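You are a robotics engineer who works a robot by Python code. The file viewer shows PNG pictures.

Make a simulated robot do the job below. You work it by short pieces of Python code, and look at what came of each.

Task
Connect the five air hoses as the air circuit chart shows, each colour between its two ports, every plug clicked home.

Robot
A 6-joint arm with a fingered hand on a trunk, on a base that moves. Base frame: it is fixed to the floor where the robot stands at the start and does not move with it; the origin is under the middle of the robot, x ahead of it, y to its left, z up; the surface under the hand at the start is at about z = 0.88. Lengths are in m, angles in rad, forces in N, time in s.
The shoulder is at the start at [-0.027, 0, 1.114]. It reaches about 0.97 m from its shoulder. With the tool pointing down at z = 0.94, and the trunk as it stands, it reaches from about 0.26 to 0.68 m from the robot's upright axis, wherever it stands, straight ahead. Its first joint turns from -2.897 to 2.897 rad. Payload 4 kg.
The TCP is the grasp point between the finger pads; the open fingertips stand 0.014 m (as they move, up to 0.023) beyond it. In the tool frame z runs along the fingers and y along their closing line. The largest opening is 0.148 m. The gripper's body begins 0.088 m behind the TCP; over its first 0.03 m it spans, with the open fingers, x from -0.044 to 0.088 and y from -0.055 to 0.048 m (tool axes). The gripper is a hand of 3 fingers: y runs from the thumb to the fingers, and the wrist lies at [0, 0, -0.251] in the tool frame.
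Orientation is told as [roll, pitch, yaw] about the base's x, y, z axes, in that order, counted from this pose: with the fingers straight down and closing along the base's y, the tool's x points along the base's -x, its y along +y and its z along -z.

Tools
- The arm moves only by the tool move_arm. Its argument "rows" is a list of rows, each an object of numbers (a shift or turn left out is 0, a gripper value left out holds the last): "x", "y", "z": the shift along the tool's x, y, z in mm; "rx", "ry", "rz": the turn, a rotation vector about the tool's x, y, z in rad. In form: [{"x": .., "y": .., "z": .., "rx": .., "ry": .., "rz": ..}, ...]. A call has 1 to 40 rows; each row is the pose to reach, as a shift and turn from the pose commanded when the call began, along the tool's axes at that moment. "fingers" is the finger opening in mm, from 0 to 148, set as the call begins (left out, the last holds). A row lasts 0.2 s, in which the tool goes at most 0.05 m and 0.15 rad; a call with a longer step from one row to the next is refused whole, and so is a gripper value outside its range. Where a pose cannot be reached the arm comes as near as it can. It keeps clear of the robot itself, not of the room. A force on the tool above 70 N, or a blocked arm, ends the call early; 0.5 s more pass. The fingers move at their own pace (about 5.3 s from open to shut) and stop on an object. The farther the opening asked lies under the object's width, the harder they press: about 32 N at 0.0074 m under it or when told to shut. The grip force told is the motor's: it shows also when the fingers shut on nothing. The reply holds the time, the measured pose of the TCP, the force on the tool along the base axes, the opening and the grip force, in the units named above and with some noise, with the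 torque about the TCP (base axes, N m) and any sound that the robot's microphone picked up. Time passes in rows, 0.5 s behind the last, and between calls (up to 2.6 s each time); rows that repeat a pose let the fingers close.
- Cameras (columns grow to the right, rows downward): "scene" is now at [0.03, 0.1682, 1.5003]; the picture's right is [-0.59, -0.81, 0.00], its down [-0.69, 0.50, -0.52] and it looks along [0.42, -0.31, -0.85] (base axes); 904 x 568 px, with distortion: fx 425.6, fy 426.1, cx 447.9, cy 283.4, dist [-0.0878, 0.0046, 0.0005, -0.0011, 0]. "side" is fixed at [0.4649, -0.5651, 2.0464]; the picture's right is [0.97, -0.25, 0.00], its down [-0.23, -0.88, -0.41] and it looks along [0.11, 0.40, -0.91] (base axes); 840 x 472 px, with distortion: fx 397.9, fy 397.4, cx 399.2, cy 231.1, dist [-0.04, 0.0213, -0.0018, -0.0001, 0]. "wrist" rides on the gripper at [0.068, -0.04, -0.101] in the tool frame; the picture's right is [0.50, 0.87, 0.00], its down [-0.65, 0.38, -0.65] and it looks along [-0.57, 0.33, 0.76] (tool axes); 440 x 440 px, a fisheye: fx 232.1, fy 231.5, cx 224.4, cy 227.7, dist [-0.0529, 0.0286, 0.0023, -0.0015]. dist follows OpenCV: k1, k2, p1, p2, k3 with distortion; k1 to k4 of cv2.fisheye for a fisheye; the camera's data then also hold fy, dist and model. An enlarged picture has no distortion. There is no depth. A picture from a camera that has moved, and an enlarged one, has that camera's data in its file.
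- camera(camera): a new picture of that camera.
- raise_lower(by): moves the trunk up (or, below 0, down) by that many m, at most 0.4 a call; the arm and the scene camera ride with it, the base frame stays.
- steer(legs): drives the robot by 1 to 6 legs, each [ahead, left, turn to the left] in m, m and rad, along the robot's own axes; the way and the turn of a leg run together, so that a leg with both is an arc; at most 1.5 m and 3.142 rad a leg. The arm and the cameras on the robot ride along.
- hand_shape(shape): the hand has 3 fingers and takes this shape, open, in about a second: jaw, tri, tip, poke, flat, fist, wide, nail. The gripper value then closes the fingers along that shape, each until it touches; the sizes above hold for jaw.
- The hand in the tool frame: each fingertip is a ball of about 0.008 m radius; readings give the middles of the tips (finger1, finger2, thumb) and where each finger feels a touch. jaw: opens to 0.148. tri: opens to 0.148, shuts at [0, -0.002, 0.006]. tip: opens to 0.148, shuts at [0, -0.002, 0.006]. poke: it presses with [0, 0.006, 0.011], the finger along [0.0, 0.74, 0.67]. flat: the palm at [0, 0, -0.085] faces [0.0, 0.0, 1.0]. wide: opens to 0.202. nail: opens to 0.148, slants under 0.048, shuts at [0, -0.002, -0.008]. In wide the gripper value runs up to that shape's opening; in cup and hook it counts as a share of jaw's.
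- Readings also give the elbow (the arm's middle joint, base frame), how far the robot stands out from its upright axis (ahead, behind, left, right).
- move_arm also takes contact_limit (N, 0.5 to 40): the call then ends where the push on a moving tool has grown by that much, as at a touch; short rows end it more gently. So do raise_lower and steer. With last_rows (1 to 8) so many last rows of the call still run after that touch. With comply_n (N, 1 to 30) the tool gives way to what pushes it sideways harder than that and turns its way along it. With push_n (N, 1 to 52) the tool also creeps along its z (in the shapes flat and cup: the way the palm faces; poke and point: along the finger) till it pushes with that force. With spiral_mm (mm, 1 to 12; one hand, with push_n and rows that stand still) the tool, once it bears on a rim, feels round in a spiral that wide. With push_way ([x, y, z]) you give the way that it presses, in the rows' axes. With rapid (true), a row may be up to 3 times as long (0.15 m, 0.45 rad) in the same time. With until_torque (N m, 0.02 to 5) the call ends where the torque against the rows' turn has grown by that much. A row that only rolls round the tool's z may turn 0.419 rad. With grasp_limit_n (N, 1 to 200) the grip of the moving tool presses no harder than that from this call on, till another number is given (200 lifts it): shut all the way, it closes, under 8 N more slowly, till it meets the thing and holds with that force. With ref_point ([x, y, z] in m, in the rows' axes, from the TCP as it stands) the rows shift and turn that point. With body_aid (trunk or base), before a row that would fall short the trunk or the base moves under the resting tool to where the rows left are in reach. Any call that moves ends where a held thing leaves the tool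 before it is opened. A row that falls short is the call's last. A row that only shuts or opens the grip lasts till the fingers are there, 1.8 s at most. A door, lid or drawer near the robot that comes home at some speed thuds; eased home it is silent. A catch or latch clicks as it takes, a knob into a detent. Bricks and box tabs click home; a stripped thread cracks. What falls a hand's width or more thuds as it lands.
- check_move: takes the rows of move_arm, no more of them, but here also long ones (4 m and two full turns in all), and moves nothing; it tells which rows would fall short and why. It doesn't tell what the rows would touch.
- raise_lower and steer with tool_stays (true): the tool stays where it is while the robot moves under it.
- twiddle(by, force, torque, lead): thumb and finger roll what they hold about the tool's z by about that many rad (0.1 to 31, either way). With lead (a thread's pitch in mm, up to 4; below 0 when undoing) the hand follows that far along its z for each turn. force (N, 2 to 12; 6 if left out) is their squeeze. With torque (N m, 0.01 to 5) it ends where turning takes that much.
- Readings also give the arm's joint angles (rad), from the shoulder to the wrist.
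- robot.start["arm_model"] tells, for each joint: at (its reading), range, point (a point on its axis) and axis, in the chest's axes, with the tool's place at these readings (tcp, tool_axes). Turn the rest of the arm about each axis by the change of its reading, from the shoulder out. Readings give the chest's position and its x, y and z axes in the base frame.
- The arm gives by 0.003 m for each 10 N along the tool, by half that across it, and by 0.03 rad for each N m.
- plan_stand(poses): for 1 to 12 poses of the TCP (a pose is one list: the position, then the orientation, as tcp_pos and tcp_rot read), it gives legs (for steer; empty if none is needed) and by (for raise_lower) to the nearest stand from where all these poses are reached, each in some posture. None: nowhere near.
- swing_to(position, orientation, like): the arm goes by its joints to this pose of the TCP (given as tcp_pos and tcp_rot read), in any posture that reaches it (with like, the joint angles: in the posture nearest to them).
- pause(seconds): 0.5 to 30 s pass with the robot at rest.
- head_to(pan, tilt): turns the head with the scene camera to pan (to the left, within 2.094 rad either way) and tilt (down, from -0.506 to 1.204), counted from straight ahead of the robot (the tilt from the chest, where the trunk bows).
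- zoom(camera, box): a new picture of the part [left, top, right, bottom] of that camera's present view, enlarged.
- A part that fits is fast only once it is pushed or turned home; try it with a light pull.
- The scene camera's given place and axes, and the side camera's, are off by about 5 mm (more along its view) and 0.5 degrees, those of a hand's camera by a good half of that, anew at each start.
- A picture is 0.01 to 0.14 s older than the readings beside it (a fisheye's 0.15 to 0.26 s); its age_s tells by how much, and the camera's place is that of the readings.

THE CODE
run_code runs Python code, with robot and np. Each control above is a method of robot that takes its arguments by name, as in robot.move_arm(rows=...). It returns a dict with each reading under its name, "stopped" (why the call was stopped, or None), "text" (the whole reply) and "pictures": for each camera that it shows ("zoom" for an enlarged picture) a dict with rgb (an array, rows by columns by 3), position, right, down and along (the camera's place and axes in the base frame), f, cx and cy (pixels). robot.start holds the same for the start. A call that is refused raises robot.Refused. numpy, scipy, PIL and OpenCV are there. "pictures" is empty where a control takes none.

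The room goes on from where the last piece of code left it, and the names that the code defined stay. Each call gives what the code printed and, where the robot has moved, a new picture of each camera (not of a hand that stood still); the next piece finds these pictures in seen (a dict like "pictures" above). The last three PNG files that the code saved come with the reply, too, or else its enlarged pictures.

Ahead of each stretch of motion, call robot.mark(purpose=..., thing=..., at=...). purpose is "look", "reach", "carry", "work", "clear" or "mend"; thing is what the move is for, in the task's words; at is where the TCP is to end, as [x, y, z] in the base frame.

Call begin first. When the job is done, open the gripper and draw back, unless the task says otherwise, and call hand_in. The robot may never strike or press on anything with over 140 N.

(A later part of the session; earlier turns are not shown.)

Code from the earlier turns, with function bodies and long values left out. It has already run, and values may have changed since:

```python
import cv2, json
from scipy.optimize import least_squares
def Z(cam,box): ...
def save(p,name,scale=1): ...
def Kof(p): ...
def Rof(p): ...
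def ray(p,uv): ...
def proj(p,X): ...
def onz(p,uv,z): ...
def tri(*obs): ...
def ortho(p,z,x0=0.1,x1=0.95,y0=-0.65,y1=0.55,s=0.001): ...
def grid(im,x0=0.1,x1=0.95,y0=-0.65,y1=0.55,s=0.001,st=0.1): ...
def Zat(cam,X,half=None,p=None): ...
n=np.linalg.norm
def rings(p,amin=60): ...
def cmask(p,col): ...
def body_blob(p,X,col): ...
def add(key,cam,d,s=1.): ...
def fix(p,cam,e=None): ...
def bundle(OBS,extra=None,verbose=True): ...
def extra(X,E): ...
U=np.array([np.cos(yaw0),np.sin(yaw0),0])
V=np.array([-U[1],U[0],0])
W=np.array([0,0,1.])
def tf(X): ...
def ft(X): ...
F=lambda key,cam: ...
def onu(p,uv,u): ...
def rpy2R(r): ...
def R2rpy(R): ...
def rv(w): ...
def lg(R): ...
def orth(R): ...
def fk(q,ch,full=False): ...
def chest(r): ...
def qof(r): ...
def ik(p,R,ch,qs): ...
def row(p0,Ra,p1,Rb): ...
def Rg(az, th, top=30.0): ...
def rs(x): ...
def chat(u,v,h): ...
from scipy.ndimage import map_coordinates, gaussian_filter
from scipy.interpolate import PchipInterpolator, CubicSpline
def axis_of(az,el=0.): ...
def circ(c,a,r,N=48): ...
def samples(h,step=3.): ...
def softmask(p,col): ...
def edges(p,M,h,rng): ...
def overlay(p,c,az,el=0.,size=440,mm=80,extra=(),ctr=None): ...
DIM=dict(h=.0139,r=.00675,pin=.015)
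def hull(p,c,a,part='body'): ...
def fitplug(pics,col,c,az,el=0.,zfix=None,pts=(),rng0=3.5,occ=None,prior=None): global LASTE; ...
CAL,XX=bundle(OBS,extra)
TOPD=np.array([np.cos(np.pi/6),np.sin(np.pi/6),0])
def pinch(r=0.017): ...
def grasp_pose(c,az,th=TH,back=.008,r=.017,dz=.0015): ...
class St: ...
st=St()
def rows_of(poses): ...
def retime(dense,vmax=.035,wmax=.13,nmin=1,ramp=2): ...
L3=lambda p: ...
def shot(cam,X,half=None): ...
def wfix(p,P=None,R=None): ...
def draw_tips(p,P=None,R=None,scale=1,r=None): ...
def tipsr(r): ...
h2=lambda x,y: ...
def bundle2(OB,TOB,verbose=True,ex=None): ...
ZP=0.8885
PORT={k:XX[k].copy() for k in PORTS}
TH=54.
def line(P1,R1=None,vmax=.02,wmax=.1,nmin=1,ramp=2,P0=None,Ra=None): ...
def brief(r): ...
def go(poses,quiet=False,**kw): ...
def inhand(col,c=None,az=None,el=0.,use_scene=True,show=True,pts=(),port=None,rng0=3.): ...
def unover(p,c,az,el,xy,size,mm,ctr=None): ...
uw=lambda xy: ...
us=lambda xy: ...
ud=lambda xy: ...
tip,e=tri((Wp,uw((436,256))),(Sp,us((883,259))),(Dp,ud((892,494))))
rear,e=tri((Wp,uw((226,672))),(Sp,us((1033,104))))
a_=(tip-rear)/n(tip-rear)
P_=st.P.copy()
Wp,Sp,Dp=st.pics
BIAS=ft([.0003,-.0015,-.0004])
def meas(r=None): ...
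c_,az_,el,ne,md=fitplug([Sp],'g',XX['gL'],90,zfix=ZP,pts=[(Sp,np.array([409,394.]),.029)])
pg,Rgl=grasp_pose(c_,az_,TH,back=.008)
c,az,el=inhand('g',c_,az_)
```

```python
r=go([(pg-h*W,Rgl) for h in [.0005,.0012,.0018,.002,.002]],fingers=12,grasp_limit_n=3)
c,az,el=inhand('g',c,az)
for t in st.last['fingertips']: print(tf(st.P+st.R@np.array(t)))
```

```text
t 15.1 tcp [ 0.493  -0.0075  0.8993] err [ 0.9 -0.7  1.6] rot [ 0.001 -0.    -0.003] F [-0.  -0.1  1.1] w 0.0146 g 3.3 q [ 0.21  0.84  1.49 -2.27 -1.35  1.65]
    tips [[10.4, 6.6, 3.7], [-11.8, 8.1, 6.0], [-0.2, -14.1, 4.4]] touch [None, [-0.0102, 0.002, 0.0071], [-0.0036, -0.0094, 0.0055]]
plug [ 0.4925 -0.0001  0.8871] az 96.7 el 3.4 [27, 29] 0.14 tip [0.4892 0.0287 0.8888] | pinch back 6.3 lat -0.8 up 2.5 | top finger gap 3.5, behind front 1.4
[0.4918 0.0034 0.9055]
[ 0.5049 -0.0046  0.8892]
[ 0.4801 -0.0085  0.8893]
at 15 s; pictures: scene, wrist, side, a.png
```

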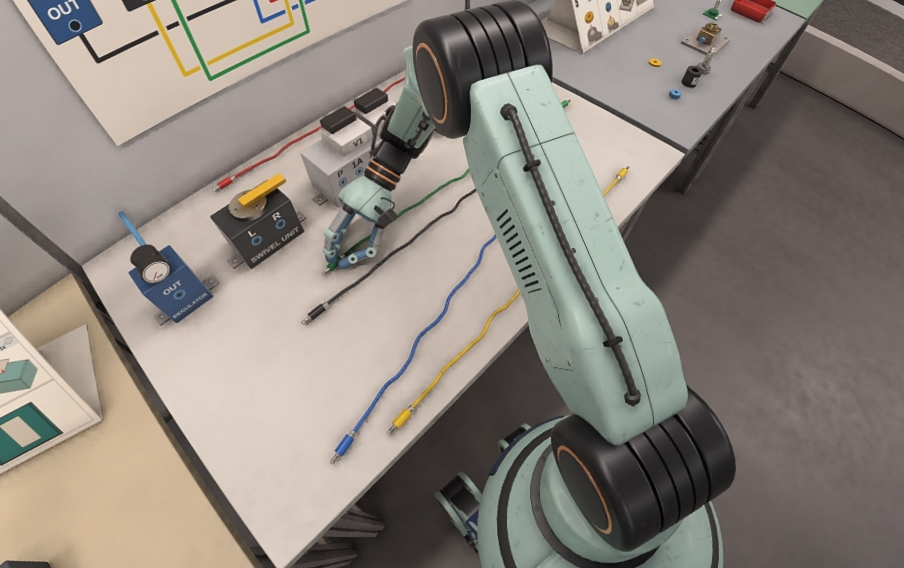

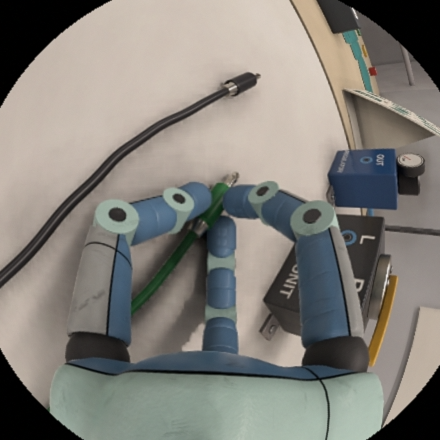

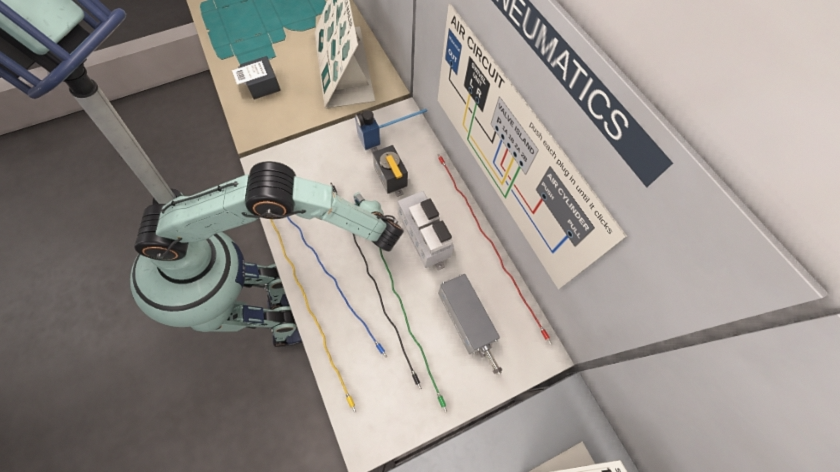

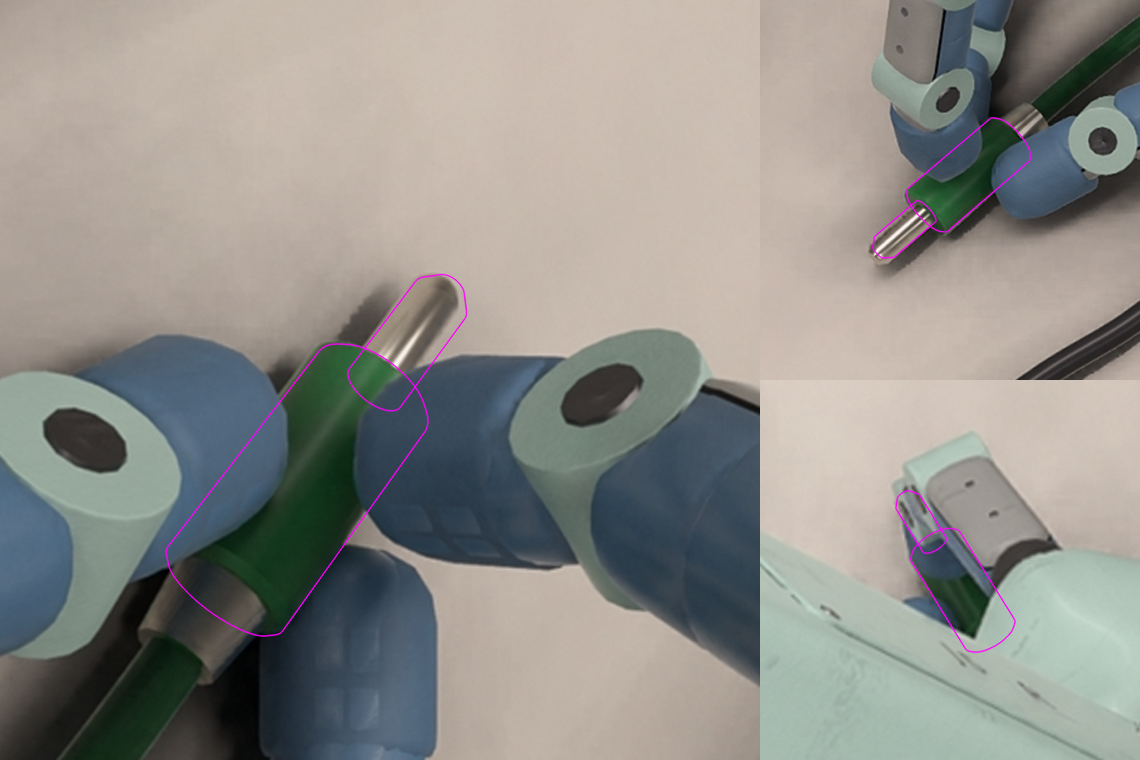

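```python
robot.mark(purpose='carry',thing='green hose, left plug to swivel unit R',at=L3(PORT['R']-.045*U+.012*W))
P_=st.P.copy()
r=go([(P_+h*W,st.R) for h in [.003,.009,.017,.026,.035,.043,.048]])
c,az,el=inhand('g',port='R'); Wp,Sp,Dp=st.pics; save(Sp,'b.png')
```

```text
t 16.9 tcp [ 0.4921 -0.0068  0.947 ] err [0.  0.1 1.3] rot [ 0.003  0.001 -0.003] F [-0.1 -0.1  0. ] w 0.0147 g 3.1 q [ 0.21  0.75  1.51 -2.29 -1.4   1.7 ]
    tips [[10.4, 6.6, 3.7], [-11.9, 6.8, 6.3], [0.6, -13.8, 6.0]] touch [None, [-0.0111, 0.0022, 0.0072], [-0.0045, -0.0106, 0.0061]]
plug [ 0.4919 -0.0001  0.9347] az 91.0 el 1.2 [27, 34] 0.06 tip [0.4913 0.0289 0.9353] | pinch back 5.6 lat -0.1 up 2.1 | top finger gap 4.0, behind front 2.1
at 17 s; pictures: scene, wrist, side, a.png, b.png
```

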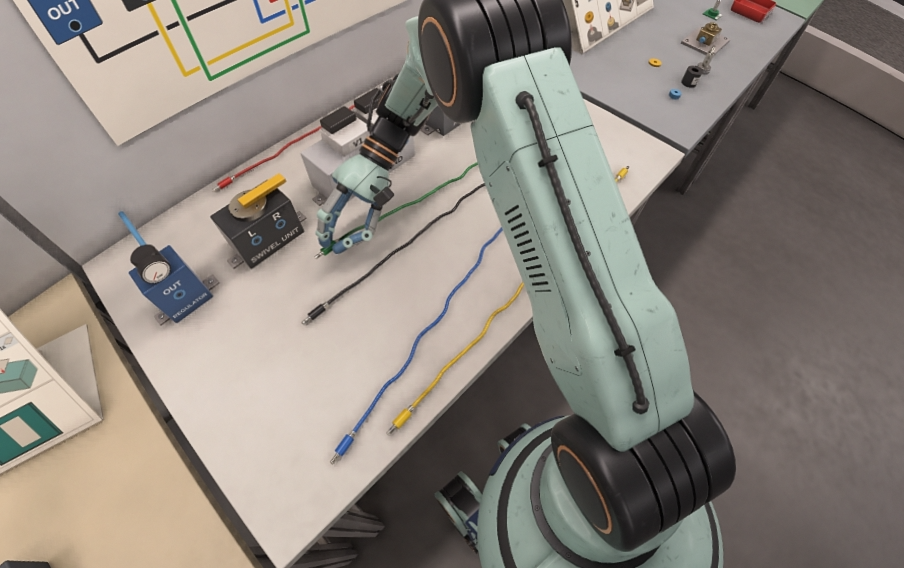

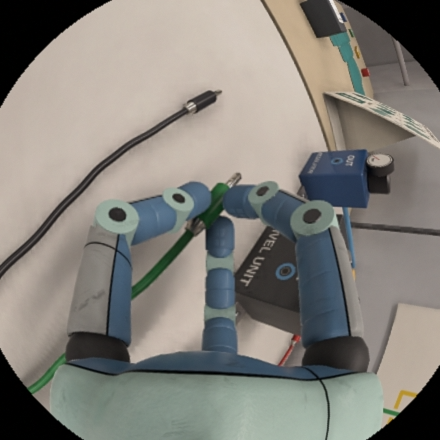

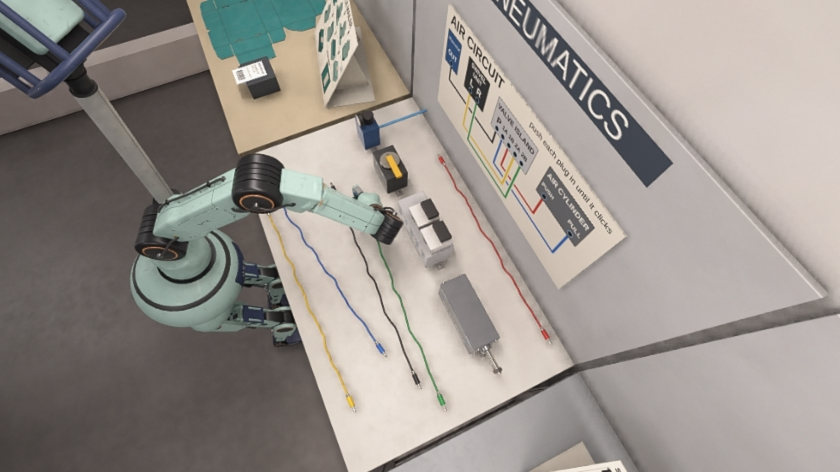

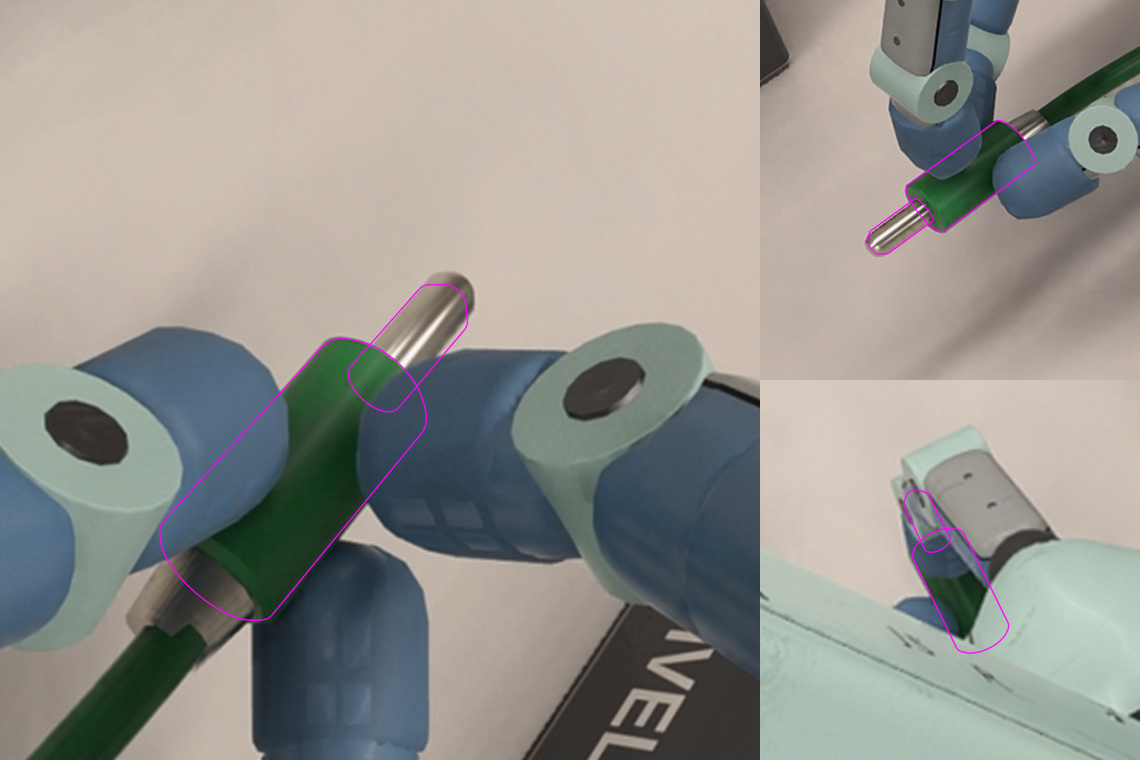

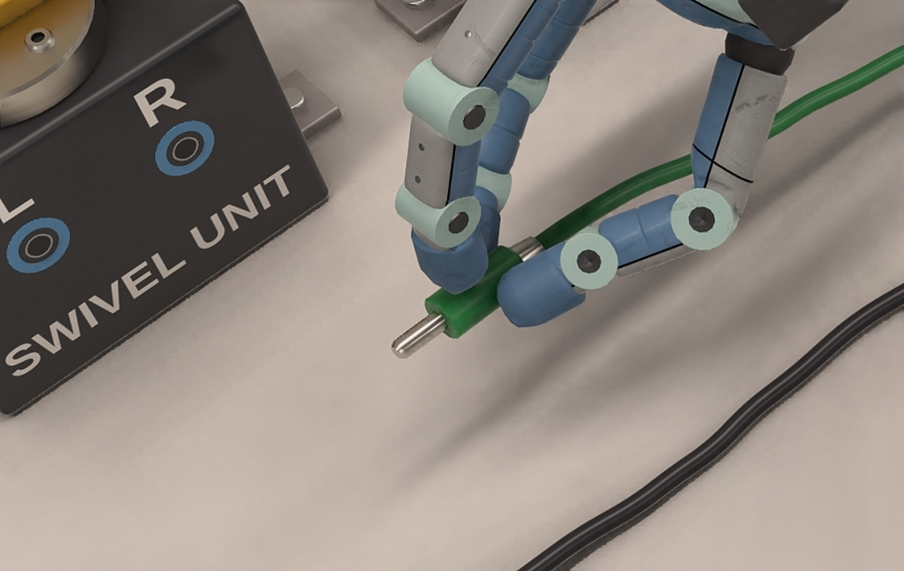

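```python
DIM['pin']=.016; TIP=.030
def azel(a):
    a=tf(a); return np.degrees(np.arctan2(a[1],a[0])),np.degrees(np.arcsin(a[2]))
def aligned(tip_target,level=1.):
    # tool pose that puts the held plug along U with its tip at tip_target
    az,el=azel(st.R@st.at); R=rv(V*np.radians(el)*level)@rv(-W*np.radians(az))@st.R
    return tip_target-R@(st.ct+TIP*st.at),R
def curve(keys,vmax=.035,wmax=.12,ramp=2,nmin=1):
    keys=[(st.P,st.R)]+list(keys)
    d=[max(n(b[0]-a[0])/vmax,n(lg(a[1].T@b[1]))/wmax,1e-3) for a,b in zip(keys[:-1],keys[1:])]; t=np.r_[0,np.cumsum(d)]
    fp=PchipInterpolator(t,np.array([tf(k[0]) for k in keys])); dense=[]
    for s in np.linspace(0,t[-1],120):
        i=min(np.searchsorted(t,s,side='right')-1,len(d)-1); f=(s-t[i])/d[i]
        dense.append((ft(fp(s)),keys[i][1]@rv(f*lg(keys[i][1].T@keys[i+1][1]))))
    return retime(dense,vmax,wmax,nmin,ramp)
P1,R1=aligned(PORT['R']-.008*U)
ps=curve([(P1,R1)],wmax=.11); print(len(ps))
r=go(ps)
c,az,el=inhand('g',port='R'); Wp,Sp,Dp=st.pics; save(Sp,'b.png'); save(Dp,'c.png')
```

```text
17
t 21.0 tcp [0.5517 0.0274 0.9477] err [ 0.5 -0.8  1.4] rot [0.006 0.001 0.006] F [ 0.3  0.1 -0.6] w 0.0147 g 2.7 q [-0.19  0.42  2.25 -0.05 -0.58  1.04]
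    tips [[9.8, 4.8, 4.1], [-13.4, 8.2, 6.3], [0.2, -14.0, 5.1]] touch [None, [-0.0112, 0.0021, 0.0059], [-0.0025, -0.0087, 0.0073]]
plug [0.5607 0.0271 0.9327] az 17.0 el 17.1 [39, 0] 0.07 tip [0.5872 0.0352 0.9412] | pinch back 7.0 lat -2.5 up 6.5 | top finger gap 4.1, behind front -0.9
at 21 s; pictures: scene, wrist, side, a.png, b.png, c.png
```

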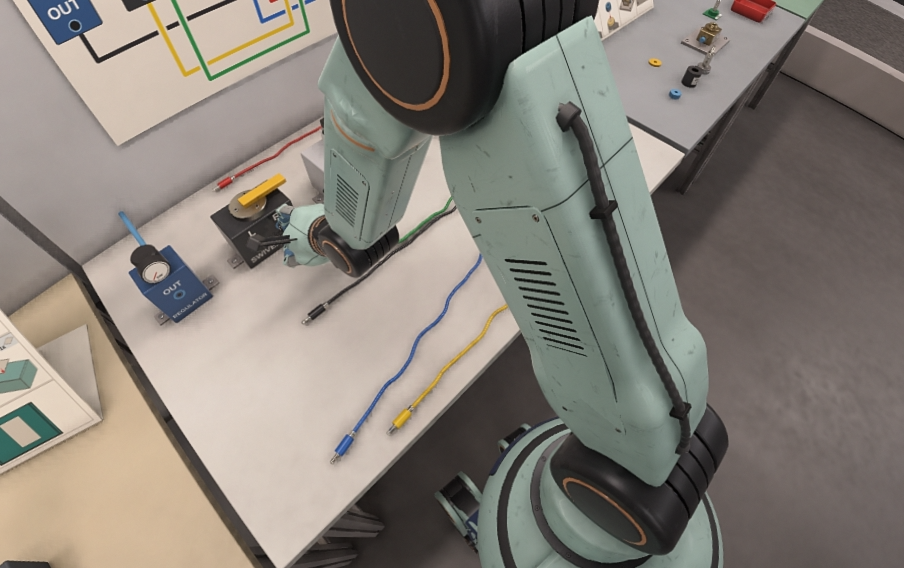

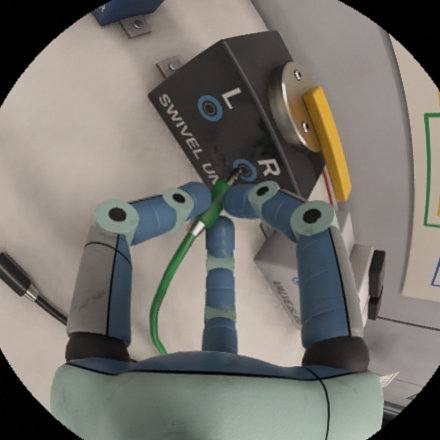

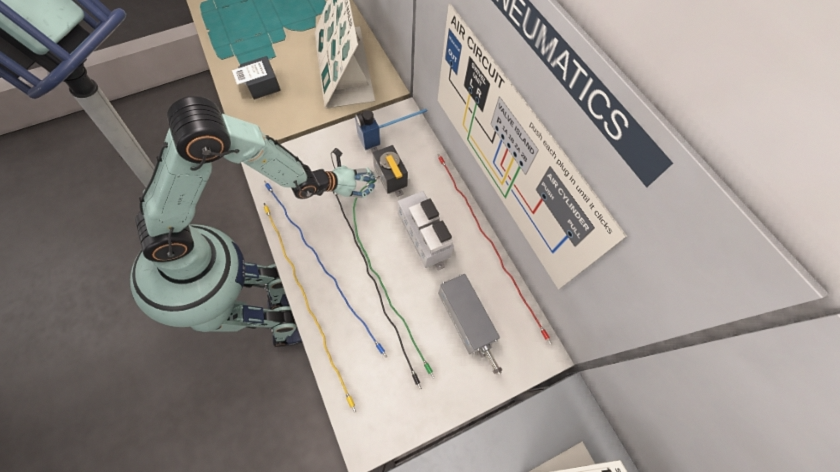

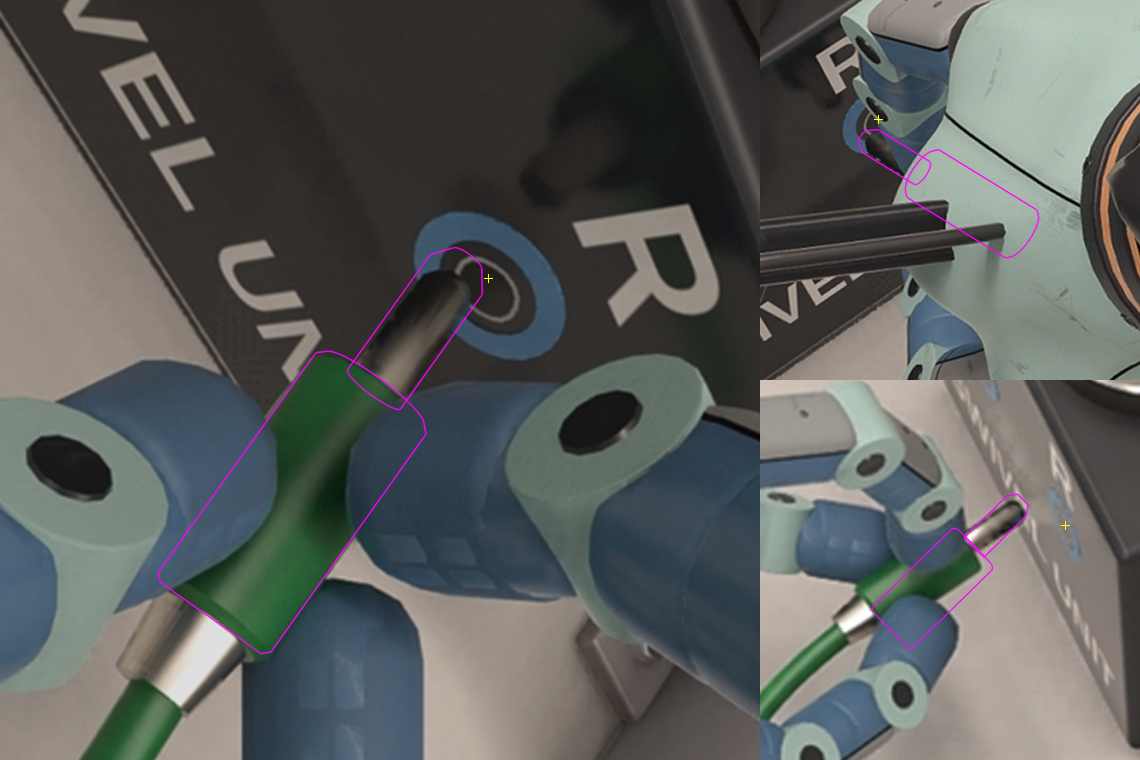

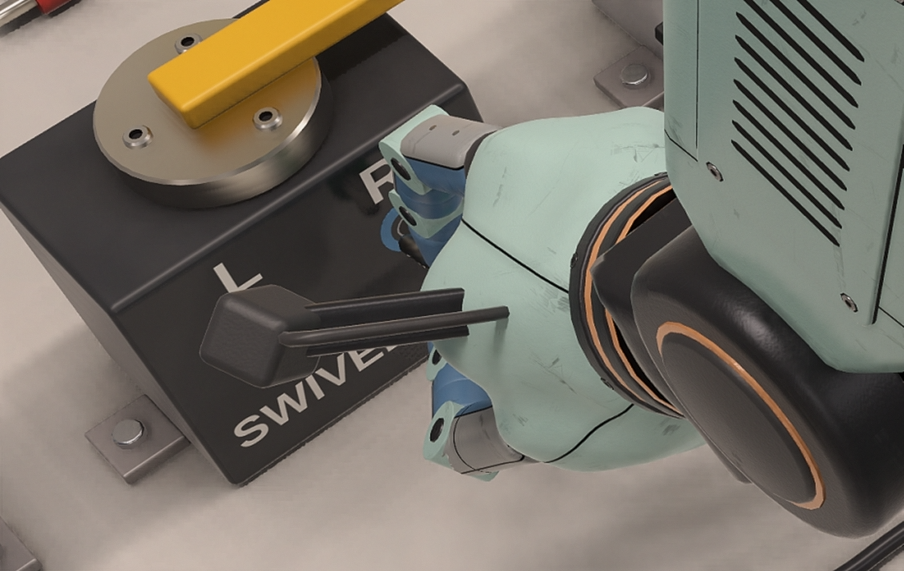

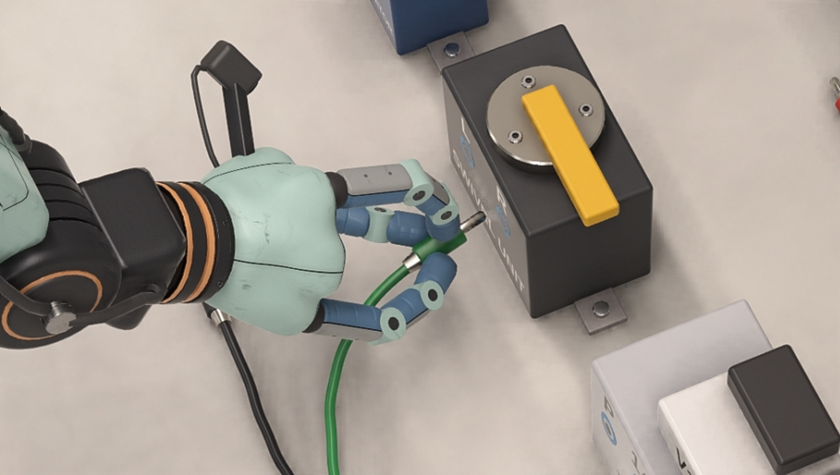

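```python
RR=.0102
def ringmask(p):
    im=np.asarray(p['rgb']).astype(float); r,g,b=im[...,0],im[...,1],im[...,2]
    return gaussian_filter(np.minimum((g-r)/(r+g+b+30)-0.05,(g-r)/np.maximum(b-r,8)*.5-.25),.7)
def ring_edges(p,X,rng_mm):
    s=p['f']/np.dot(X-p['position'],p['along'])/1000
    h=cv2.convexHull(proj(p,circ(X,U,RR)).astype(np.float32)); H,Wd=p['rgb'].shape[:2]
    return [q for q in edges(p,ringmask(p),h,max(2,rng_mm*s)) if 1<q[0]<Wd-2 and 1<q[1]<H-2],s
def reloc(ports,fitr=False,verbose=True):
    full=fix(wfix(robot.camera(camera='wrist')['pictures']['wrist']),'wrist'); zs=[]
    for k in ports:
        u=proj(full,PORT[k]); zs.append(Z('wrist',[u[0]-40,u[1]-40,u[0]+40,u[1]+40]))
    x=np.r_[getattr(st,'dP',np.zeros(3))*1000,RR*1000]; x0=np.r_[0,0,0,RR*1000]
    for rng in [2.5,1.5,.7]:
        cp=lambda z,x: fix(wfix(z,st.P+x[:3]/1000),'wrist')
        E=[ring_edges(cp(z,x),PORT[k],rng) for z,k in zip(zs,ports)]
        def res(x):
            r=[]
            for z,k,(e,s) in zip(zs,ports,E):
                h=cv2.convexHull(proj(cp(z,x),circ(PORT[k],U,x[3]/1000)).astype(np.float32)); r+=[cv2.pointPolygonTest(h,(float(q[0]),float(q[1])),True)/s/.15 for q in e]
            return np.array(r+list((x-x0)/[4,4,4,5 if fitr else .02])*60)
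        so=least_squares(res,x,lambda x:np.array([(res(x+e)-res(x-e))/.04 for e in np.eye(4)*.02]).T,loss='soft_l1' if rng>1 else 'cauchy',max_nfev=15); x=so.x
    st.dP=x[:3]/1000
    if verbose: print('reloc',tf(x[:3]).round(2),'r',round(x[3],2),[len(e[0]) for e in E],'res',round(float(np.median(abs(so.fun[:max(1,sum(len(e[0]) for e in E))]))*.15),2))
    return st.dP
reloc(['R','L'],fitr=True); reloc(['R'],fitr=True); reloc(['L'],fitr=True)
def inhand(col,c=None,az=None,el=0.,cams='wd',show=True,pts=(),port=None,rng0=3.,fresh=True):
    P=st.P+getattr(st,'dP',0)
    if c is None:
        c=P+st.R@st.ct; az,el=azel(st.R@st.at)
    if fresh:
        st.wraw=Z('wrist',[165,130,295,260]); st.pics=(None,fix(shot('scene',c),'scene'),fix(shot('side',c),'side'))
    Wp=fix(wfix(st.wraw,P),'wrist'); _,Sp,Dp=st.pics; st.pics=(Wp,Sp,Dp); pd=dict(w=Wp,s=Sp,d=Dp); pics=[pd[k] for k in cams]
    tp=np.array(st.last['fingertips'])
    def occ(p):
        hs=[]
        for t in tp:
            X=P+st.R@t; d=X-p['position']; t2=t+np.r_[t[:2]/n(t[:2])*.015,-.014]
            if n(d)<n(c-p['position'])+.001: hs.append(cv2.convexHull(proj(p,np.vstack([circ(X,d/n(d),.0095),circ(P+st.R@t2,d/n(d),.0095)])).astype(np.float32)))
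        return hs
    mid=P+st.R@(tp[1]+tp[2])/2; lat=st.R@np.cross([0,0,1.],TOPD)
    def prior(c,a):
        q=c+a*((mid-c)@a); return [(q-mid)@lat/.003]*20
    c,az,el,ne,md=fitplug(pics,col,c,az,el,occ=occ,prior=prior,rng0=rng0,pts=[(pd[k],st.un[k](xy),s) for k,xy,s in pts])
    a=axis_of(az,el); st.ct=st.R.T@(c-P); st.at=st.R.T@a; q=c+a*((mid-c)@a); X=P+st.R@tp[0]
    print('plug',tf(c),'az %.1f el %.1f'%(az,el),ne,round(md,2),'| pinch back %.1f lat %.1f up %.1f'%((c-mid)@a*1e3,(mid-q)@lat*1e3,(mid-q)[2]*1e3),'| top finger gap %.1f, behind front %.1f'%(n(np.cross(X-c,a))*1e3-13,(14-8-(X-c)@a*1e3)))
    if port: print('tip - port (mm)',(tf(c+TIP*a-PORT[port])*1000).round(1))
    ex=[PORT[port]] if port else []
    st.un=dict(w=lambda xy:unover(Wp,c,az,el,xy,760,75,c+.010*a),s=lambda xy:unover(Sp,c,az,el,np.array(xy)-[1520,0],380,90),d=lambda xy:unover(Dp,c,az,el,np.array(xy)-[760,0],760,90))
    if show: save(np.hstack([overlay(Wp,c,az,el,size=760,mm=75,extra=ex,ctr=c+.010*a),overlay(Dp,c,az,el,size=760,mm=90,extra=ex)]+([np.vstack([overlay(Sp,c,az,el,size=380,mm=90,extra=ex),np.zeros((380,380,3),np.uint8)])] if 's' in cams else [])),'a.png')
    return c,az,el
c,az,el=inhand('g',ft([.557,.03,.936]),15,3,port='R')
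```

```text
reloc [-0.49  1.52  1.15] r 9.53 [85, 79] res 0.04
reloc [0.53 0.89 0.05] r 9.47 [68] res 0.03
reloc [0.42 1.42 0.27] r 9.43 [66] res 0.02
plug [0.5602 0.0294 0.9344] az 16.1 el 17.7 [39, 6] 0.19 | pinch back 6.8 lat -1.4 up 5.1 | top finger gap 4.0, behind front -1.1
tip - port (mm) [-8.1  8.9  8.4]
at 21 s; pictures: a.png
```

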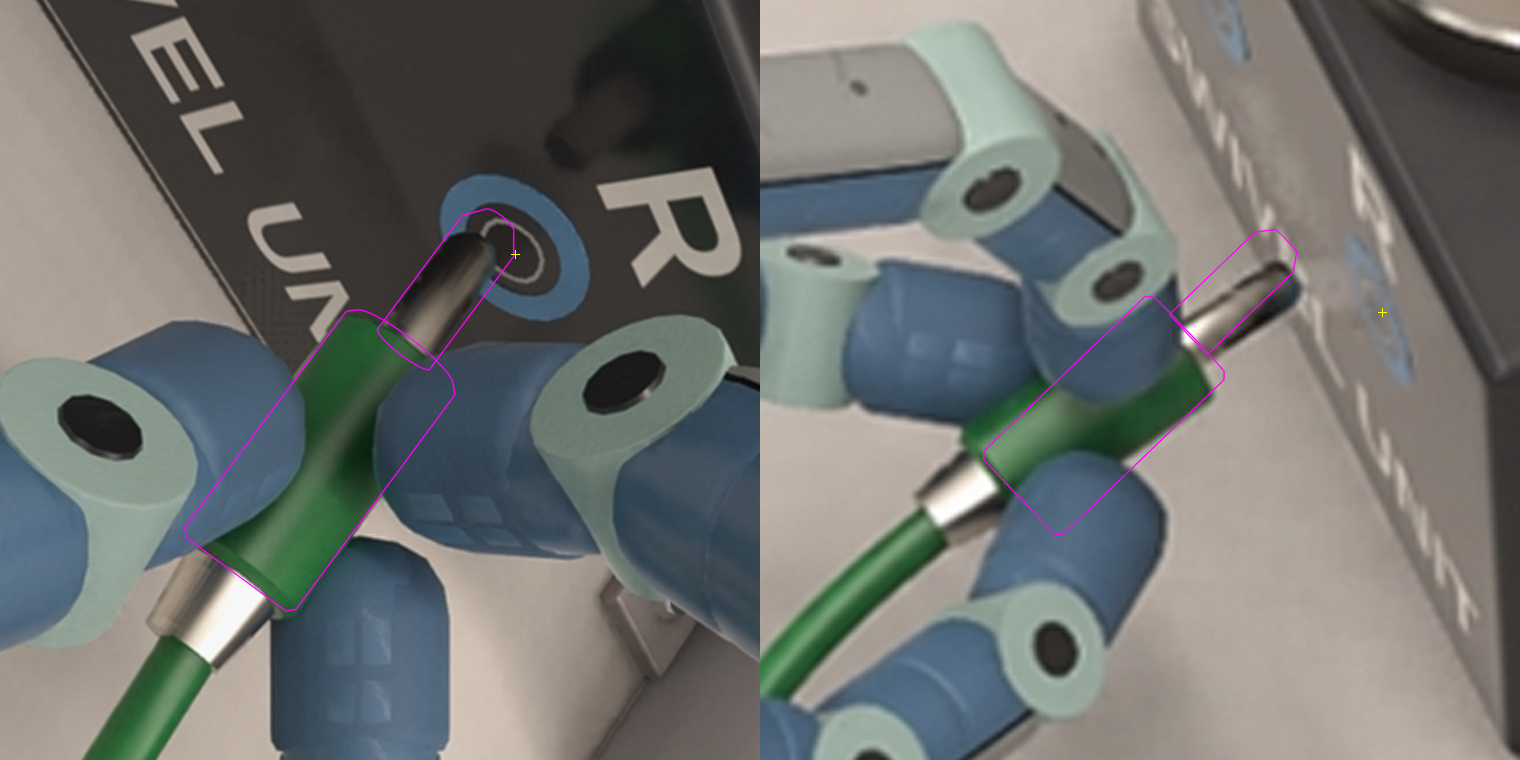

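```python
RR=.0095; reloc(['R','L'])
FINGER_REJECT=True
def edges(p,M,h,rng):
    pts,nn=samples(h,2.); d=np.arange(-rng,rng+.01,.25); out=[]
    for q,m in zip(pts,nn):
        xy=q+np.outer(d,m); v=map_coordinates(M,[xy[:,1],xy[:,0]],order=1,mode='nearest')
        i=np.where((v[:-1]>0)&(v[1:]<=0))[0]
        if len(i): 
            j=i[np.argmin(abs(d[i]))]; e=q+m*(d[j]+.25*v[j]/(v[j]-v[j+1])); bad=False
            for k in (2,3.5):
                o=np.round(e+m*k).astype(int); 
                if not(0<=o[1]<M.shape[0] and 0<=o[0]<M.shape[1]): bad=True; break
                r_,g_,b_=p['rgb'][o[1],o[0]].astype(float)
                if (b_-r_)/(r_+g_+b_+30)>.035: bad=True
            if not bad: out.append(e)
    return out
def frompicks(tips,rears):
    P=st.P+st.dP; pd=dict(w=fix(wfix(st.wraw,P),'wrist'),s=st.pics[1],d=st.pics[2])
    t,e1=tri(*[(pd[k],st.un[k](xy)) for k,xy in tips.items()]); b,e2=tri(*[(pd[k],st.un[k](xy)) for k,xy in rears.items()])
    a=(t-b)/n(t-b); print('picks: len %.1f'%(n(t-b)*1e3),np.round(np.array(e1)*1e3,2),np.round(np.array(e2)*1e3,2),'azel',np.round(azel(a),1),'tip',tf(t))
    return (t-TIP*a,)+azel(a)
def inhand(col,c=None,az=None,el=0.,cams='wd',show=True,pts=(),port=None,rng0=3.,fresh=True):
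    P=st.P+getattr(st,'dP',0)
    if c is None:
        c=P+st.R@st.ct; az,el=azel(st.R@st.at)
    if fresh:
        st.wraw=Z('wrist',[165,130,295,260]); st.pics=(None,fix(shot('scene',c),'scene'),fix(shot('side',c),'side'))
    Wp=fix(wfix(st.wraw,P),'wrist'); _,Sp,Dp=st.pics; st.pics=(Wp,Sp,Dp); pd=dict(w=Wp,s=Sp,d=Dp); pics=[pd[k] for k in cams]
    tp=np.array(st.last['fingertips'])
    def occ(p):
        hs=[]
        if col!='b': return hs
        for t in tp:
            X=P+st.R@t; d=X-p['position']; t2=t+np.r_[t[:2]/n(t[:2])*.015,-.014]
            hs.append(cv2.convexHull(proj(p,np.vstack([circ(X,d/n(d),.009),circ(P+st.R@t2,d/n(d),.009)])).astype(np.float32)))
        return hs
    mid=P+st.R@(tp[1]+tp[2])/2; lat=st.R@np.cross([0,0,1.],TOPD)
    def prior(c,a):
        q=c+a*((mid-c)@a); return [(q-mid)@lat/.002,((mid-q)[2]-.002)/.004]*20
    c,az,el,ne,md=fitplug(pics,col,c,az,el,occ=occ,prior=prior,rng0=rng0,pts=[(pd[k],st.un[k](xy),s) for k,xy,s in pts])
    a=axis_of(az,el); st.ct=st.R.T@(c-P); st.at=st.R.T@a; q=c+a*((mid-c)@a); X=P+st.R@tp[0]
    print('plug',tf(c),'az %.1f el %.1f'%(az,el),ne,round(md,2),'| pinch back %.1f lat %.1f up %.1f'%((c-mid)@a*1e3,(mid-q)@lat*1e3,(mid-q)[2]*1e3),'| top finger gap %.1f, behind front %.1f'%(n(np.cross(X-c,a))*1e3-13,(14-8-(X-c)@a*1e3)))
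    if port: print('tip - port (mm)',(tf(c+TIP*a-PORT[port])*1000).round(1))
    ex=[PORT[port]] if port else []
    st.un=dict(w=lambda xy:unover(Wp,c,az,el,xy,760,75,c+.010*a),s=lambda xy:unover(Sp,c,az,el,np.array(xy)-[1520,0],380,90),d=lambda xy:unover(Dp,c,az,el,np.array(xy)-[760,0],760,90))
    if show: save(np.hstack([overlay(Wp,c,az,el,size=760,mm=75,extra=ex,ctr=c+.010*a),overlay(Dp,c,az,el,size=760,mm=90,extra=ex)]+([np.vstack([overlay(Sp,c,az,el,size=380,mm=90,extra=ex),np.zeros((380,380,3),np.uint8)])] if 's' in cams else [])),'a.png')
    return c,az,el
g=frompicks(dict(w=(482,238),d=(1294,273)),dict(w=(184,645),d=(934,519)))
c,az,el=inhand('g',*g,port='R',fresh=False,rng0=1.5)
c,az,el=inhand('g',ft([.5578,.0284,.9352]),0,0,port='R',fresh=False,rng0=3)
```

```text
reloc [-0.54  1.56  1.21] r 9.5 [105, 120] res 0.05
picks: len 52.0 [0.21 0.21] [0.1 0.1] azel [10.3  8.5] tip [0.5876 0.035  0.9399]
plug [0.5582 0.0302 0.9355] az 7.3 el 9.0 [40, 24] 0.16 | pinch back 6.7 lat 0.2 up 3.8 | top finger gap 4.6, behind front 0.8
tip - port (mm) [-8.2  5.5  5.1]
plug [0.5581 0.0301 0.9356] az 7.6 el 8.4 [38, 25] 0.16 | pinch back 6.8 lat 0.2 up 3.7 | top finger gap 4.5, behind front 0.9
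tip - port (mm) [-8.2  5.6  4.9]
at 21 s; pictures: a.png
```

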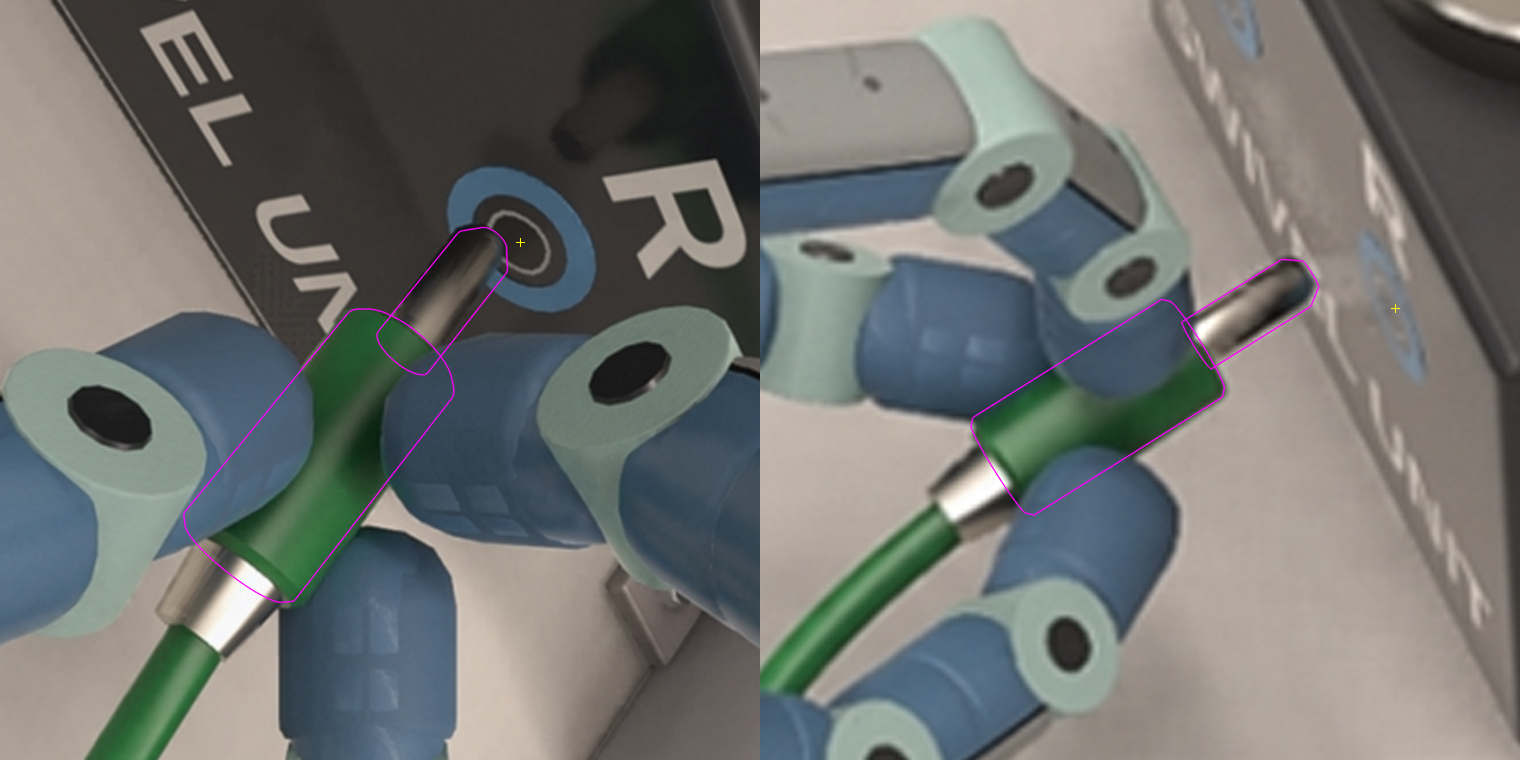

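```python
def setplug(c,az,el):
    st.ct=st.R.T@(c-st.P-st.dP); st.at=st.R.T@axis_of(az,el)
setplug(*g)
P1,R1=aligned(PORT['R']-.002*U,level=0); P1=P1-st.dP
r=go(line(P1,R1,vmax=.006,wmax=.08,ramp=1))
reloc(['R','L']); c,az,el=inhand('g',port='R')
```

```text
t 22.1 tcp [0.5565 0.0293 0.9428] err [-0.6  1.   1.3] rot [ 0.003  0.004 -0.001] F [ 0.1 -0.8 -0.1] w 0.0147 g 2.9 q [-0.29  0.44  2.22  0.36 -0.6   0.86]
    tips [[9.8, 4.8, 4.1], [-13.4, 8.2, 6.3], [0.2, -14.0, 5.1]] touch [None, [-0.0107, 0.0018, 0.0059], [-0.0034, -0.0087, 0.007]]
reloc [0.24 1.53 0.09] r 9.5 [105, 120] res 0.1
plug [0.5646 0.0291 0.9297] az -1.1 el 10.7 [40, 22] 0.09 | pinch back 6.6 lat 0.3 up 3.9 | top finger gap 4.3, behind front 0.2
tip - port (mm) [-1.6  0.1  0.1]
at 22 s; pictures: scene, wrist, side, a.png
```

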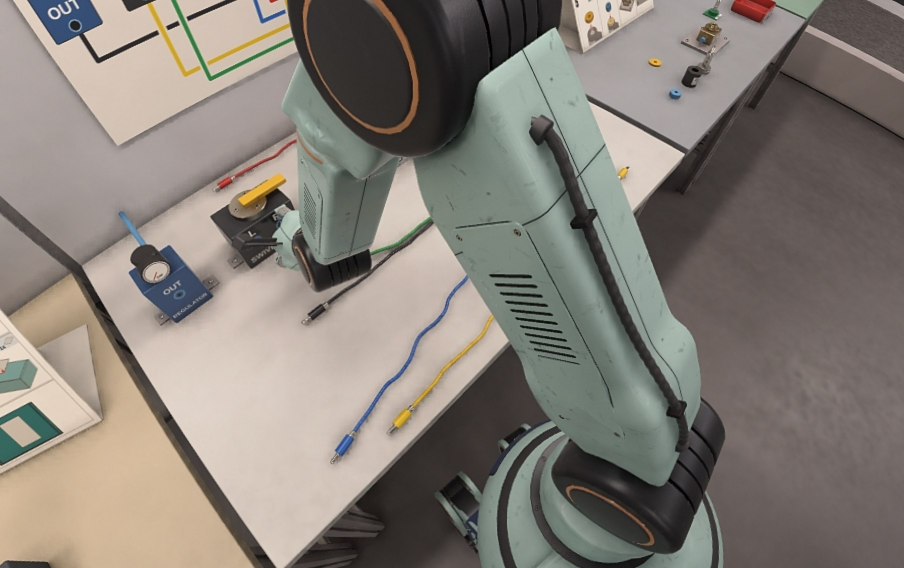

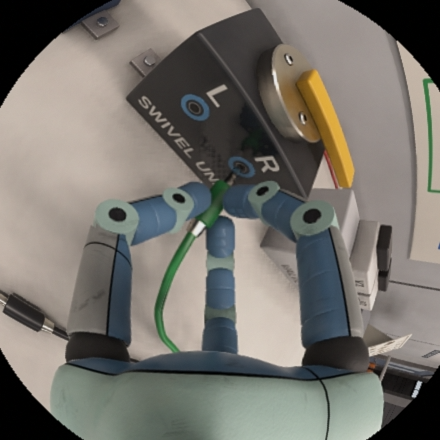

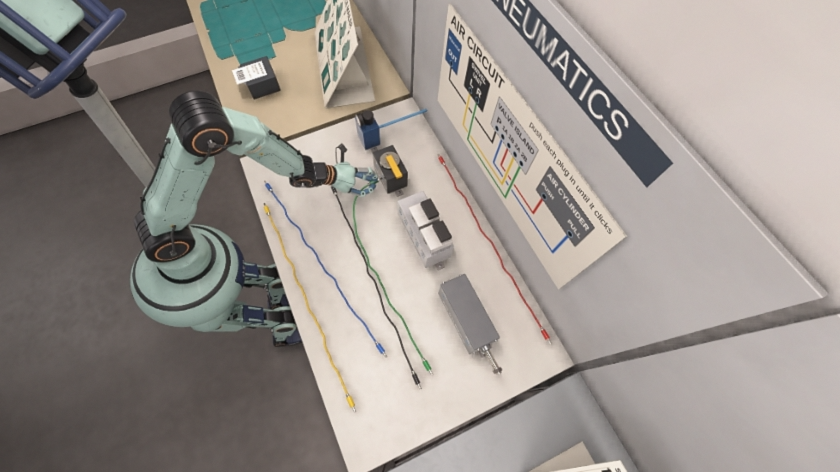

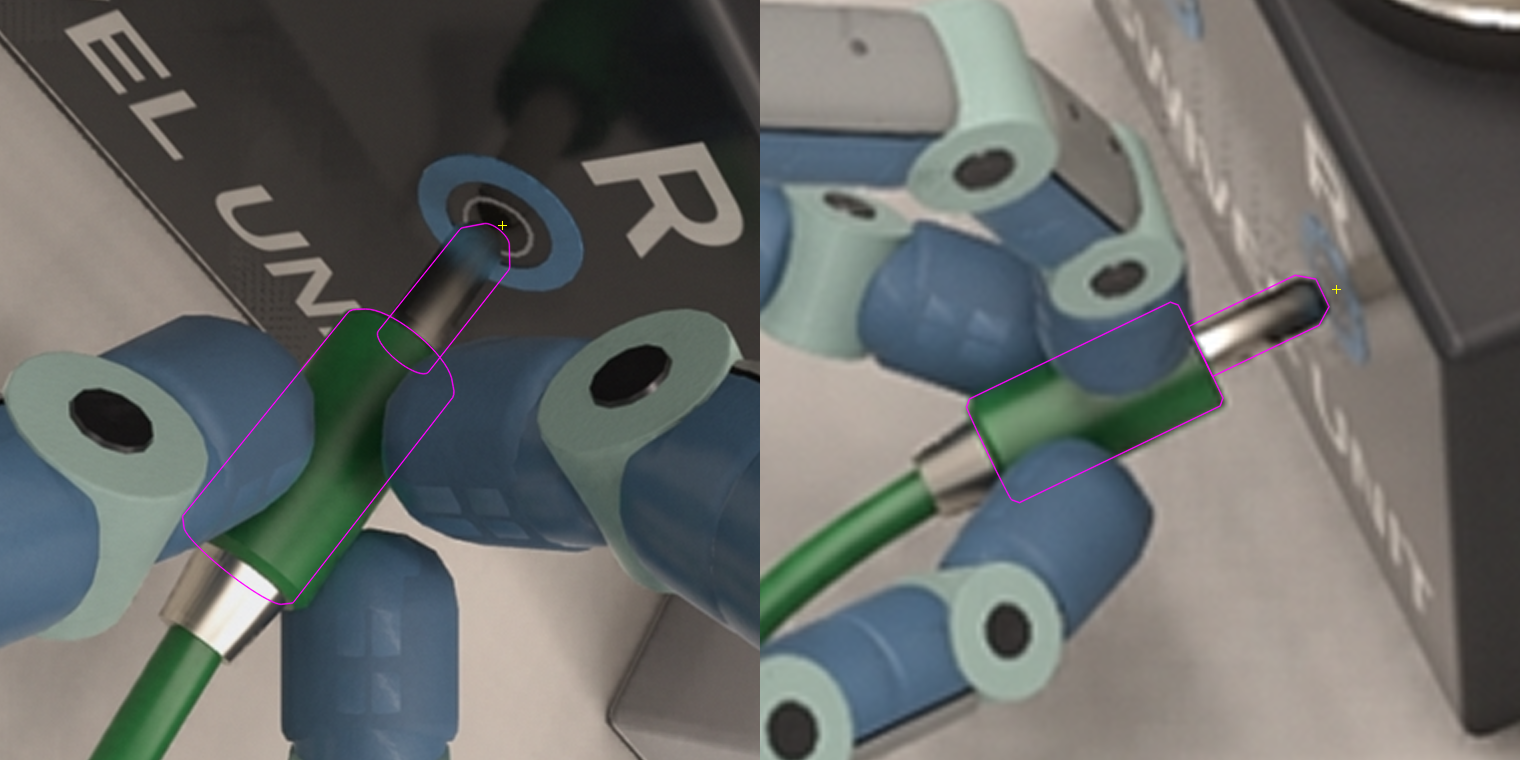

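```python
robot.mark(purpose='work',thing='green hose plug into swivel unit R',at=L3(st.P+.018*U+.006*W))
P_=st.P.copy()
r=go([(P_+(d*U+h*W)/1000,st.R) for d,h in [(2,0),(4,0),(6,.3),(7.5,2),(9,4),(10.5,5.3),(12,5.8),(13.5,5.8),(15,5.8),(16.5,5.8),(17.5,5.8)]],contact_limit=2.5)
reloc(['R','L']); c,az,el=inhand('g',port='R')
```

```text
t 23.8 tcp [0.5629 0.0274 0.943 ] err [-0.7 -0.9  0.6] rot [0.003 0.004 0.001] F [ 0.   0.1 -0.4] w 0.0149 g 3.8 q [-0.29  0.45  2.2   0.37 -0.58  0.85]
    tips [[9.8, 4.8, 4.1], [-13.7, 6.9, 6.2], [0.2, -14.0, 5.1]] touch [None, [-0.0122, 0.0011, 0.006], [-0.0034, -0.0103, 0.0066]]
    !! stopped in row 5: the force on the tool changed by as much as was asked; the commanded pose now lies on the row's line, as far along as the tool got
reloc [-0.1   0.88  0.88] r 9.5 [99, 120] res 0.05
plug [0.5693 0.0284 0.9306] az 0.5 el 10.4 [40, 20] 0.13 | pinch back 5.3 lat -0.4 up 4.1 | top finger gap 4.8, behind front -1.4
tip - port (mm) [3.1 0.3 0.8]
at 24 s; pictures: scene, wrist, side, a.png
```

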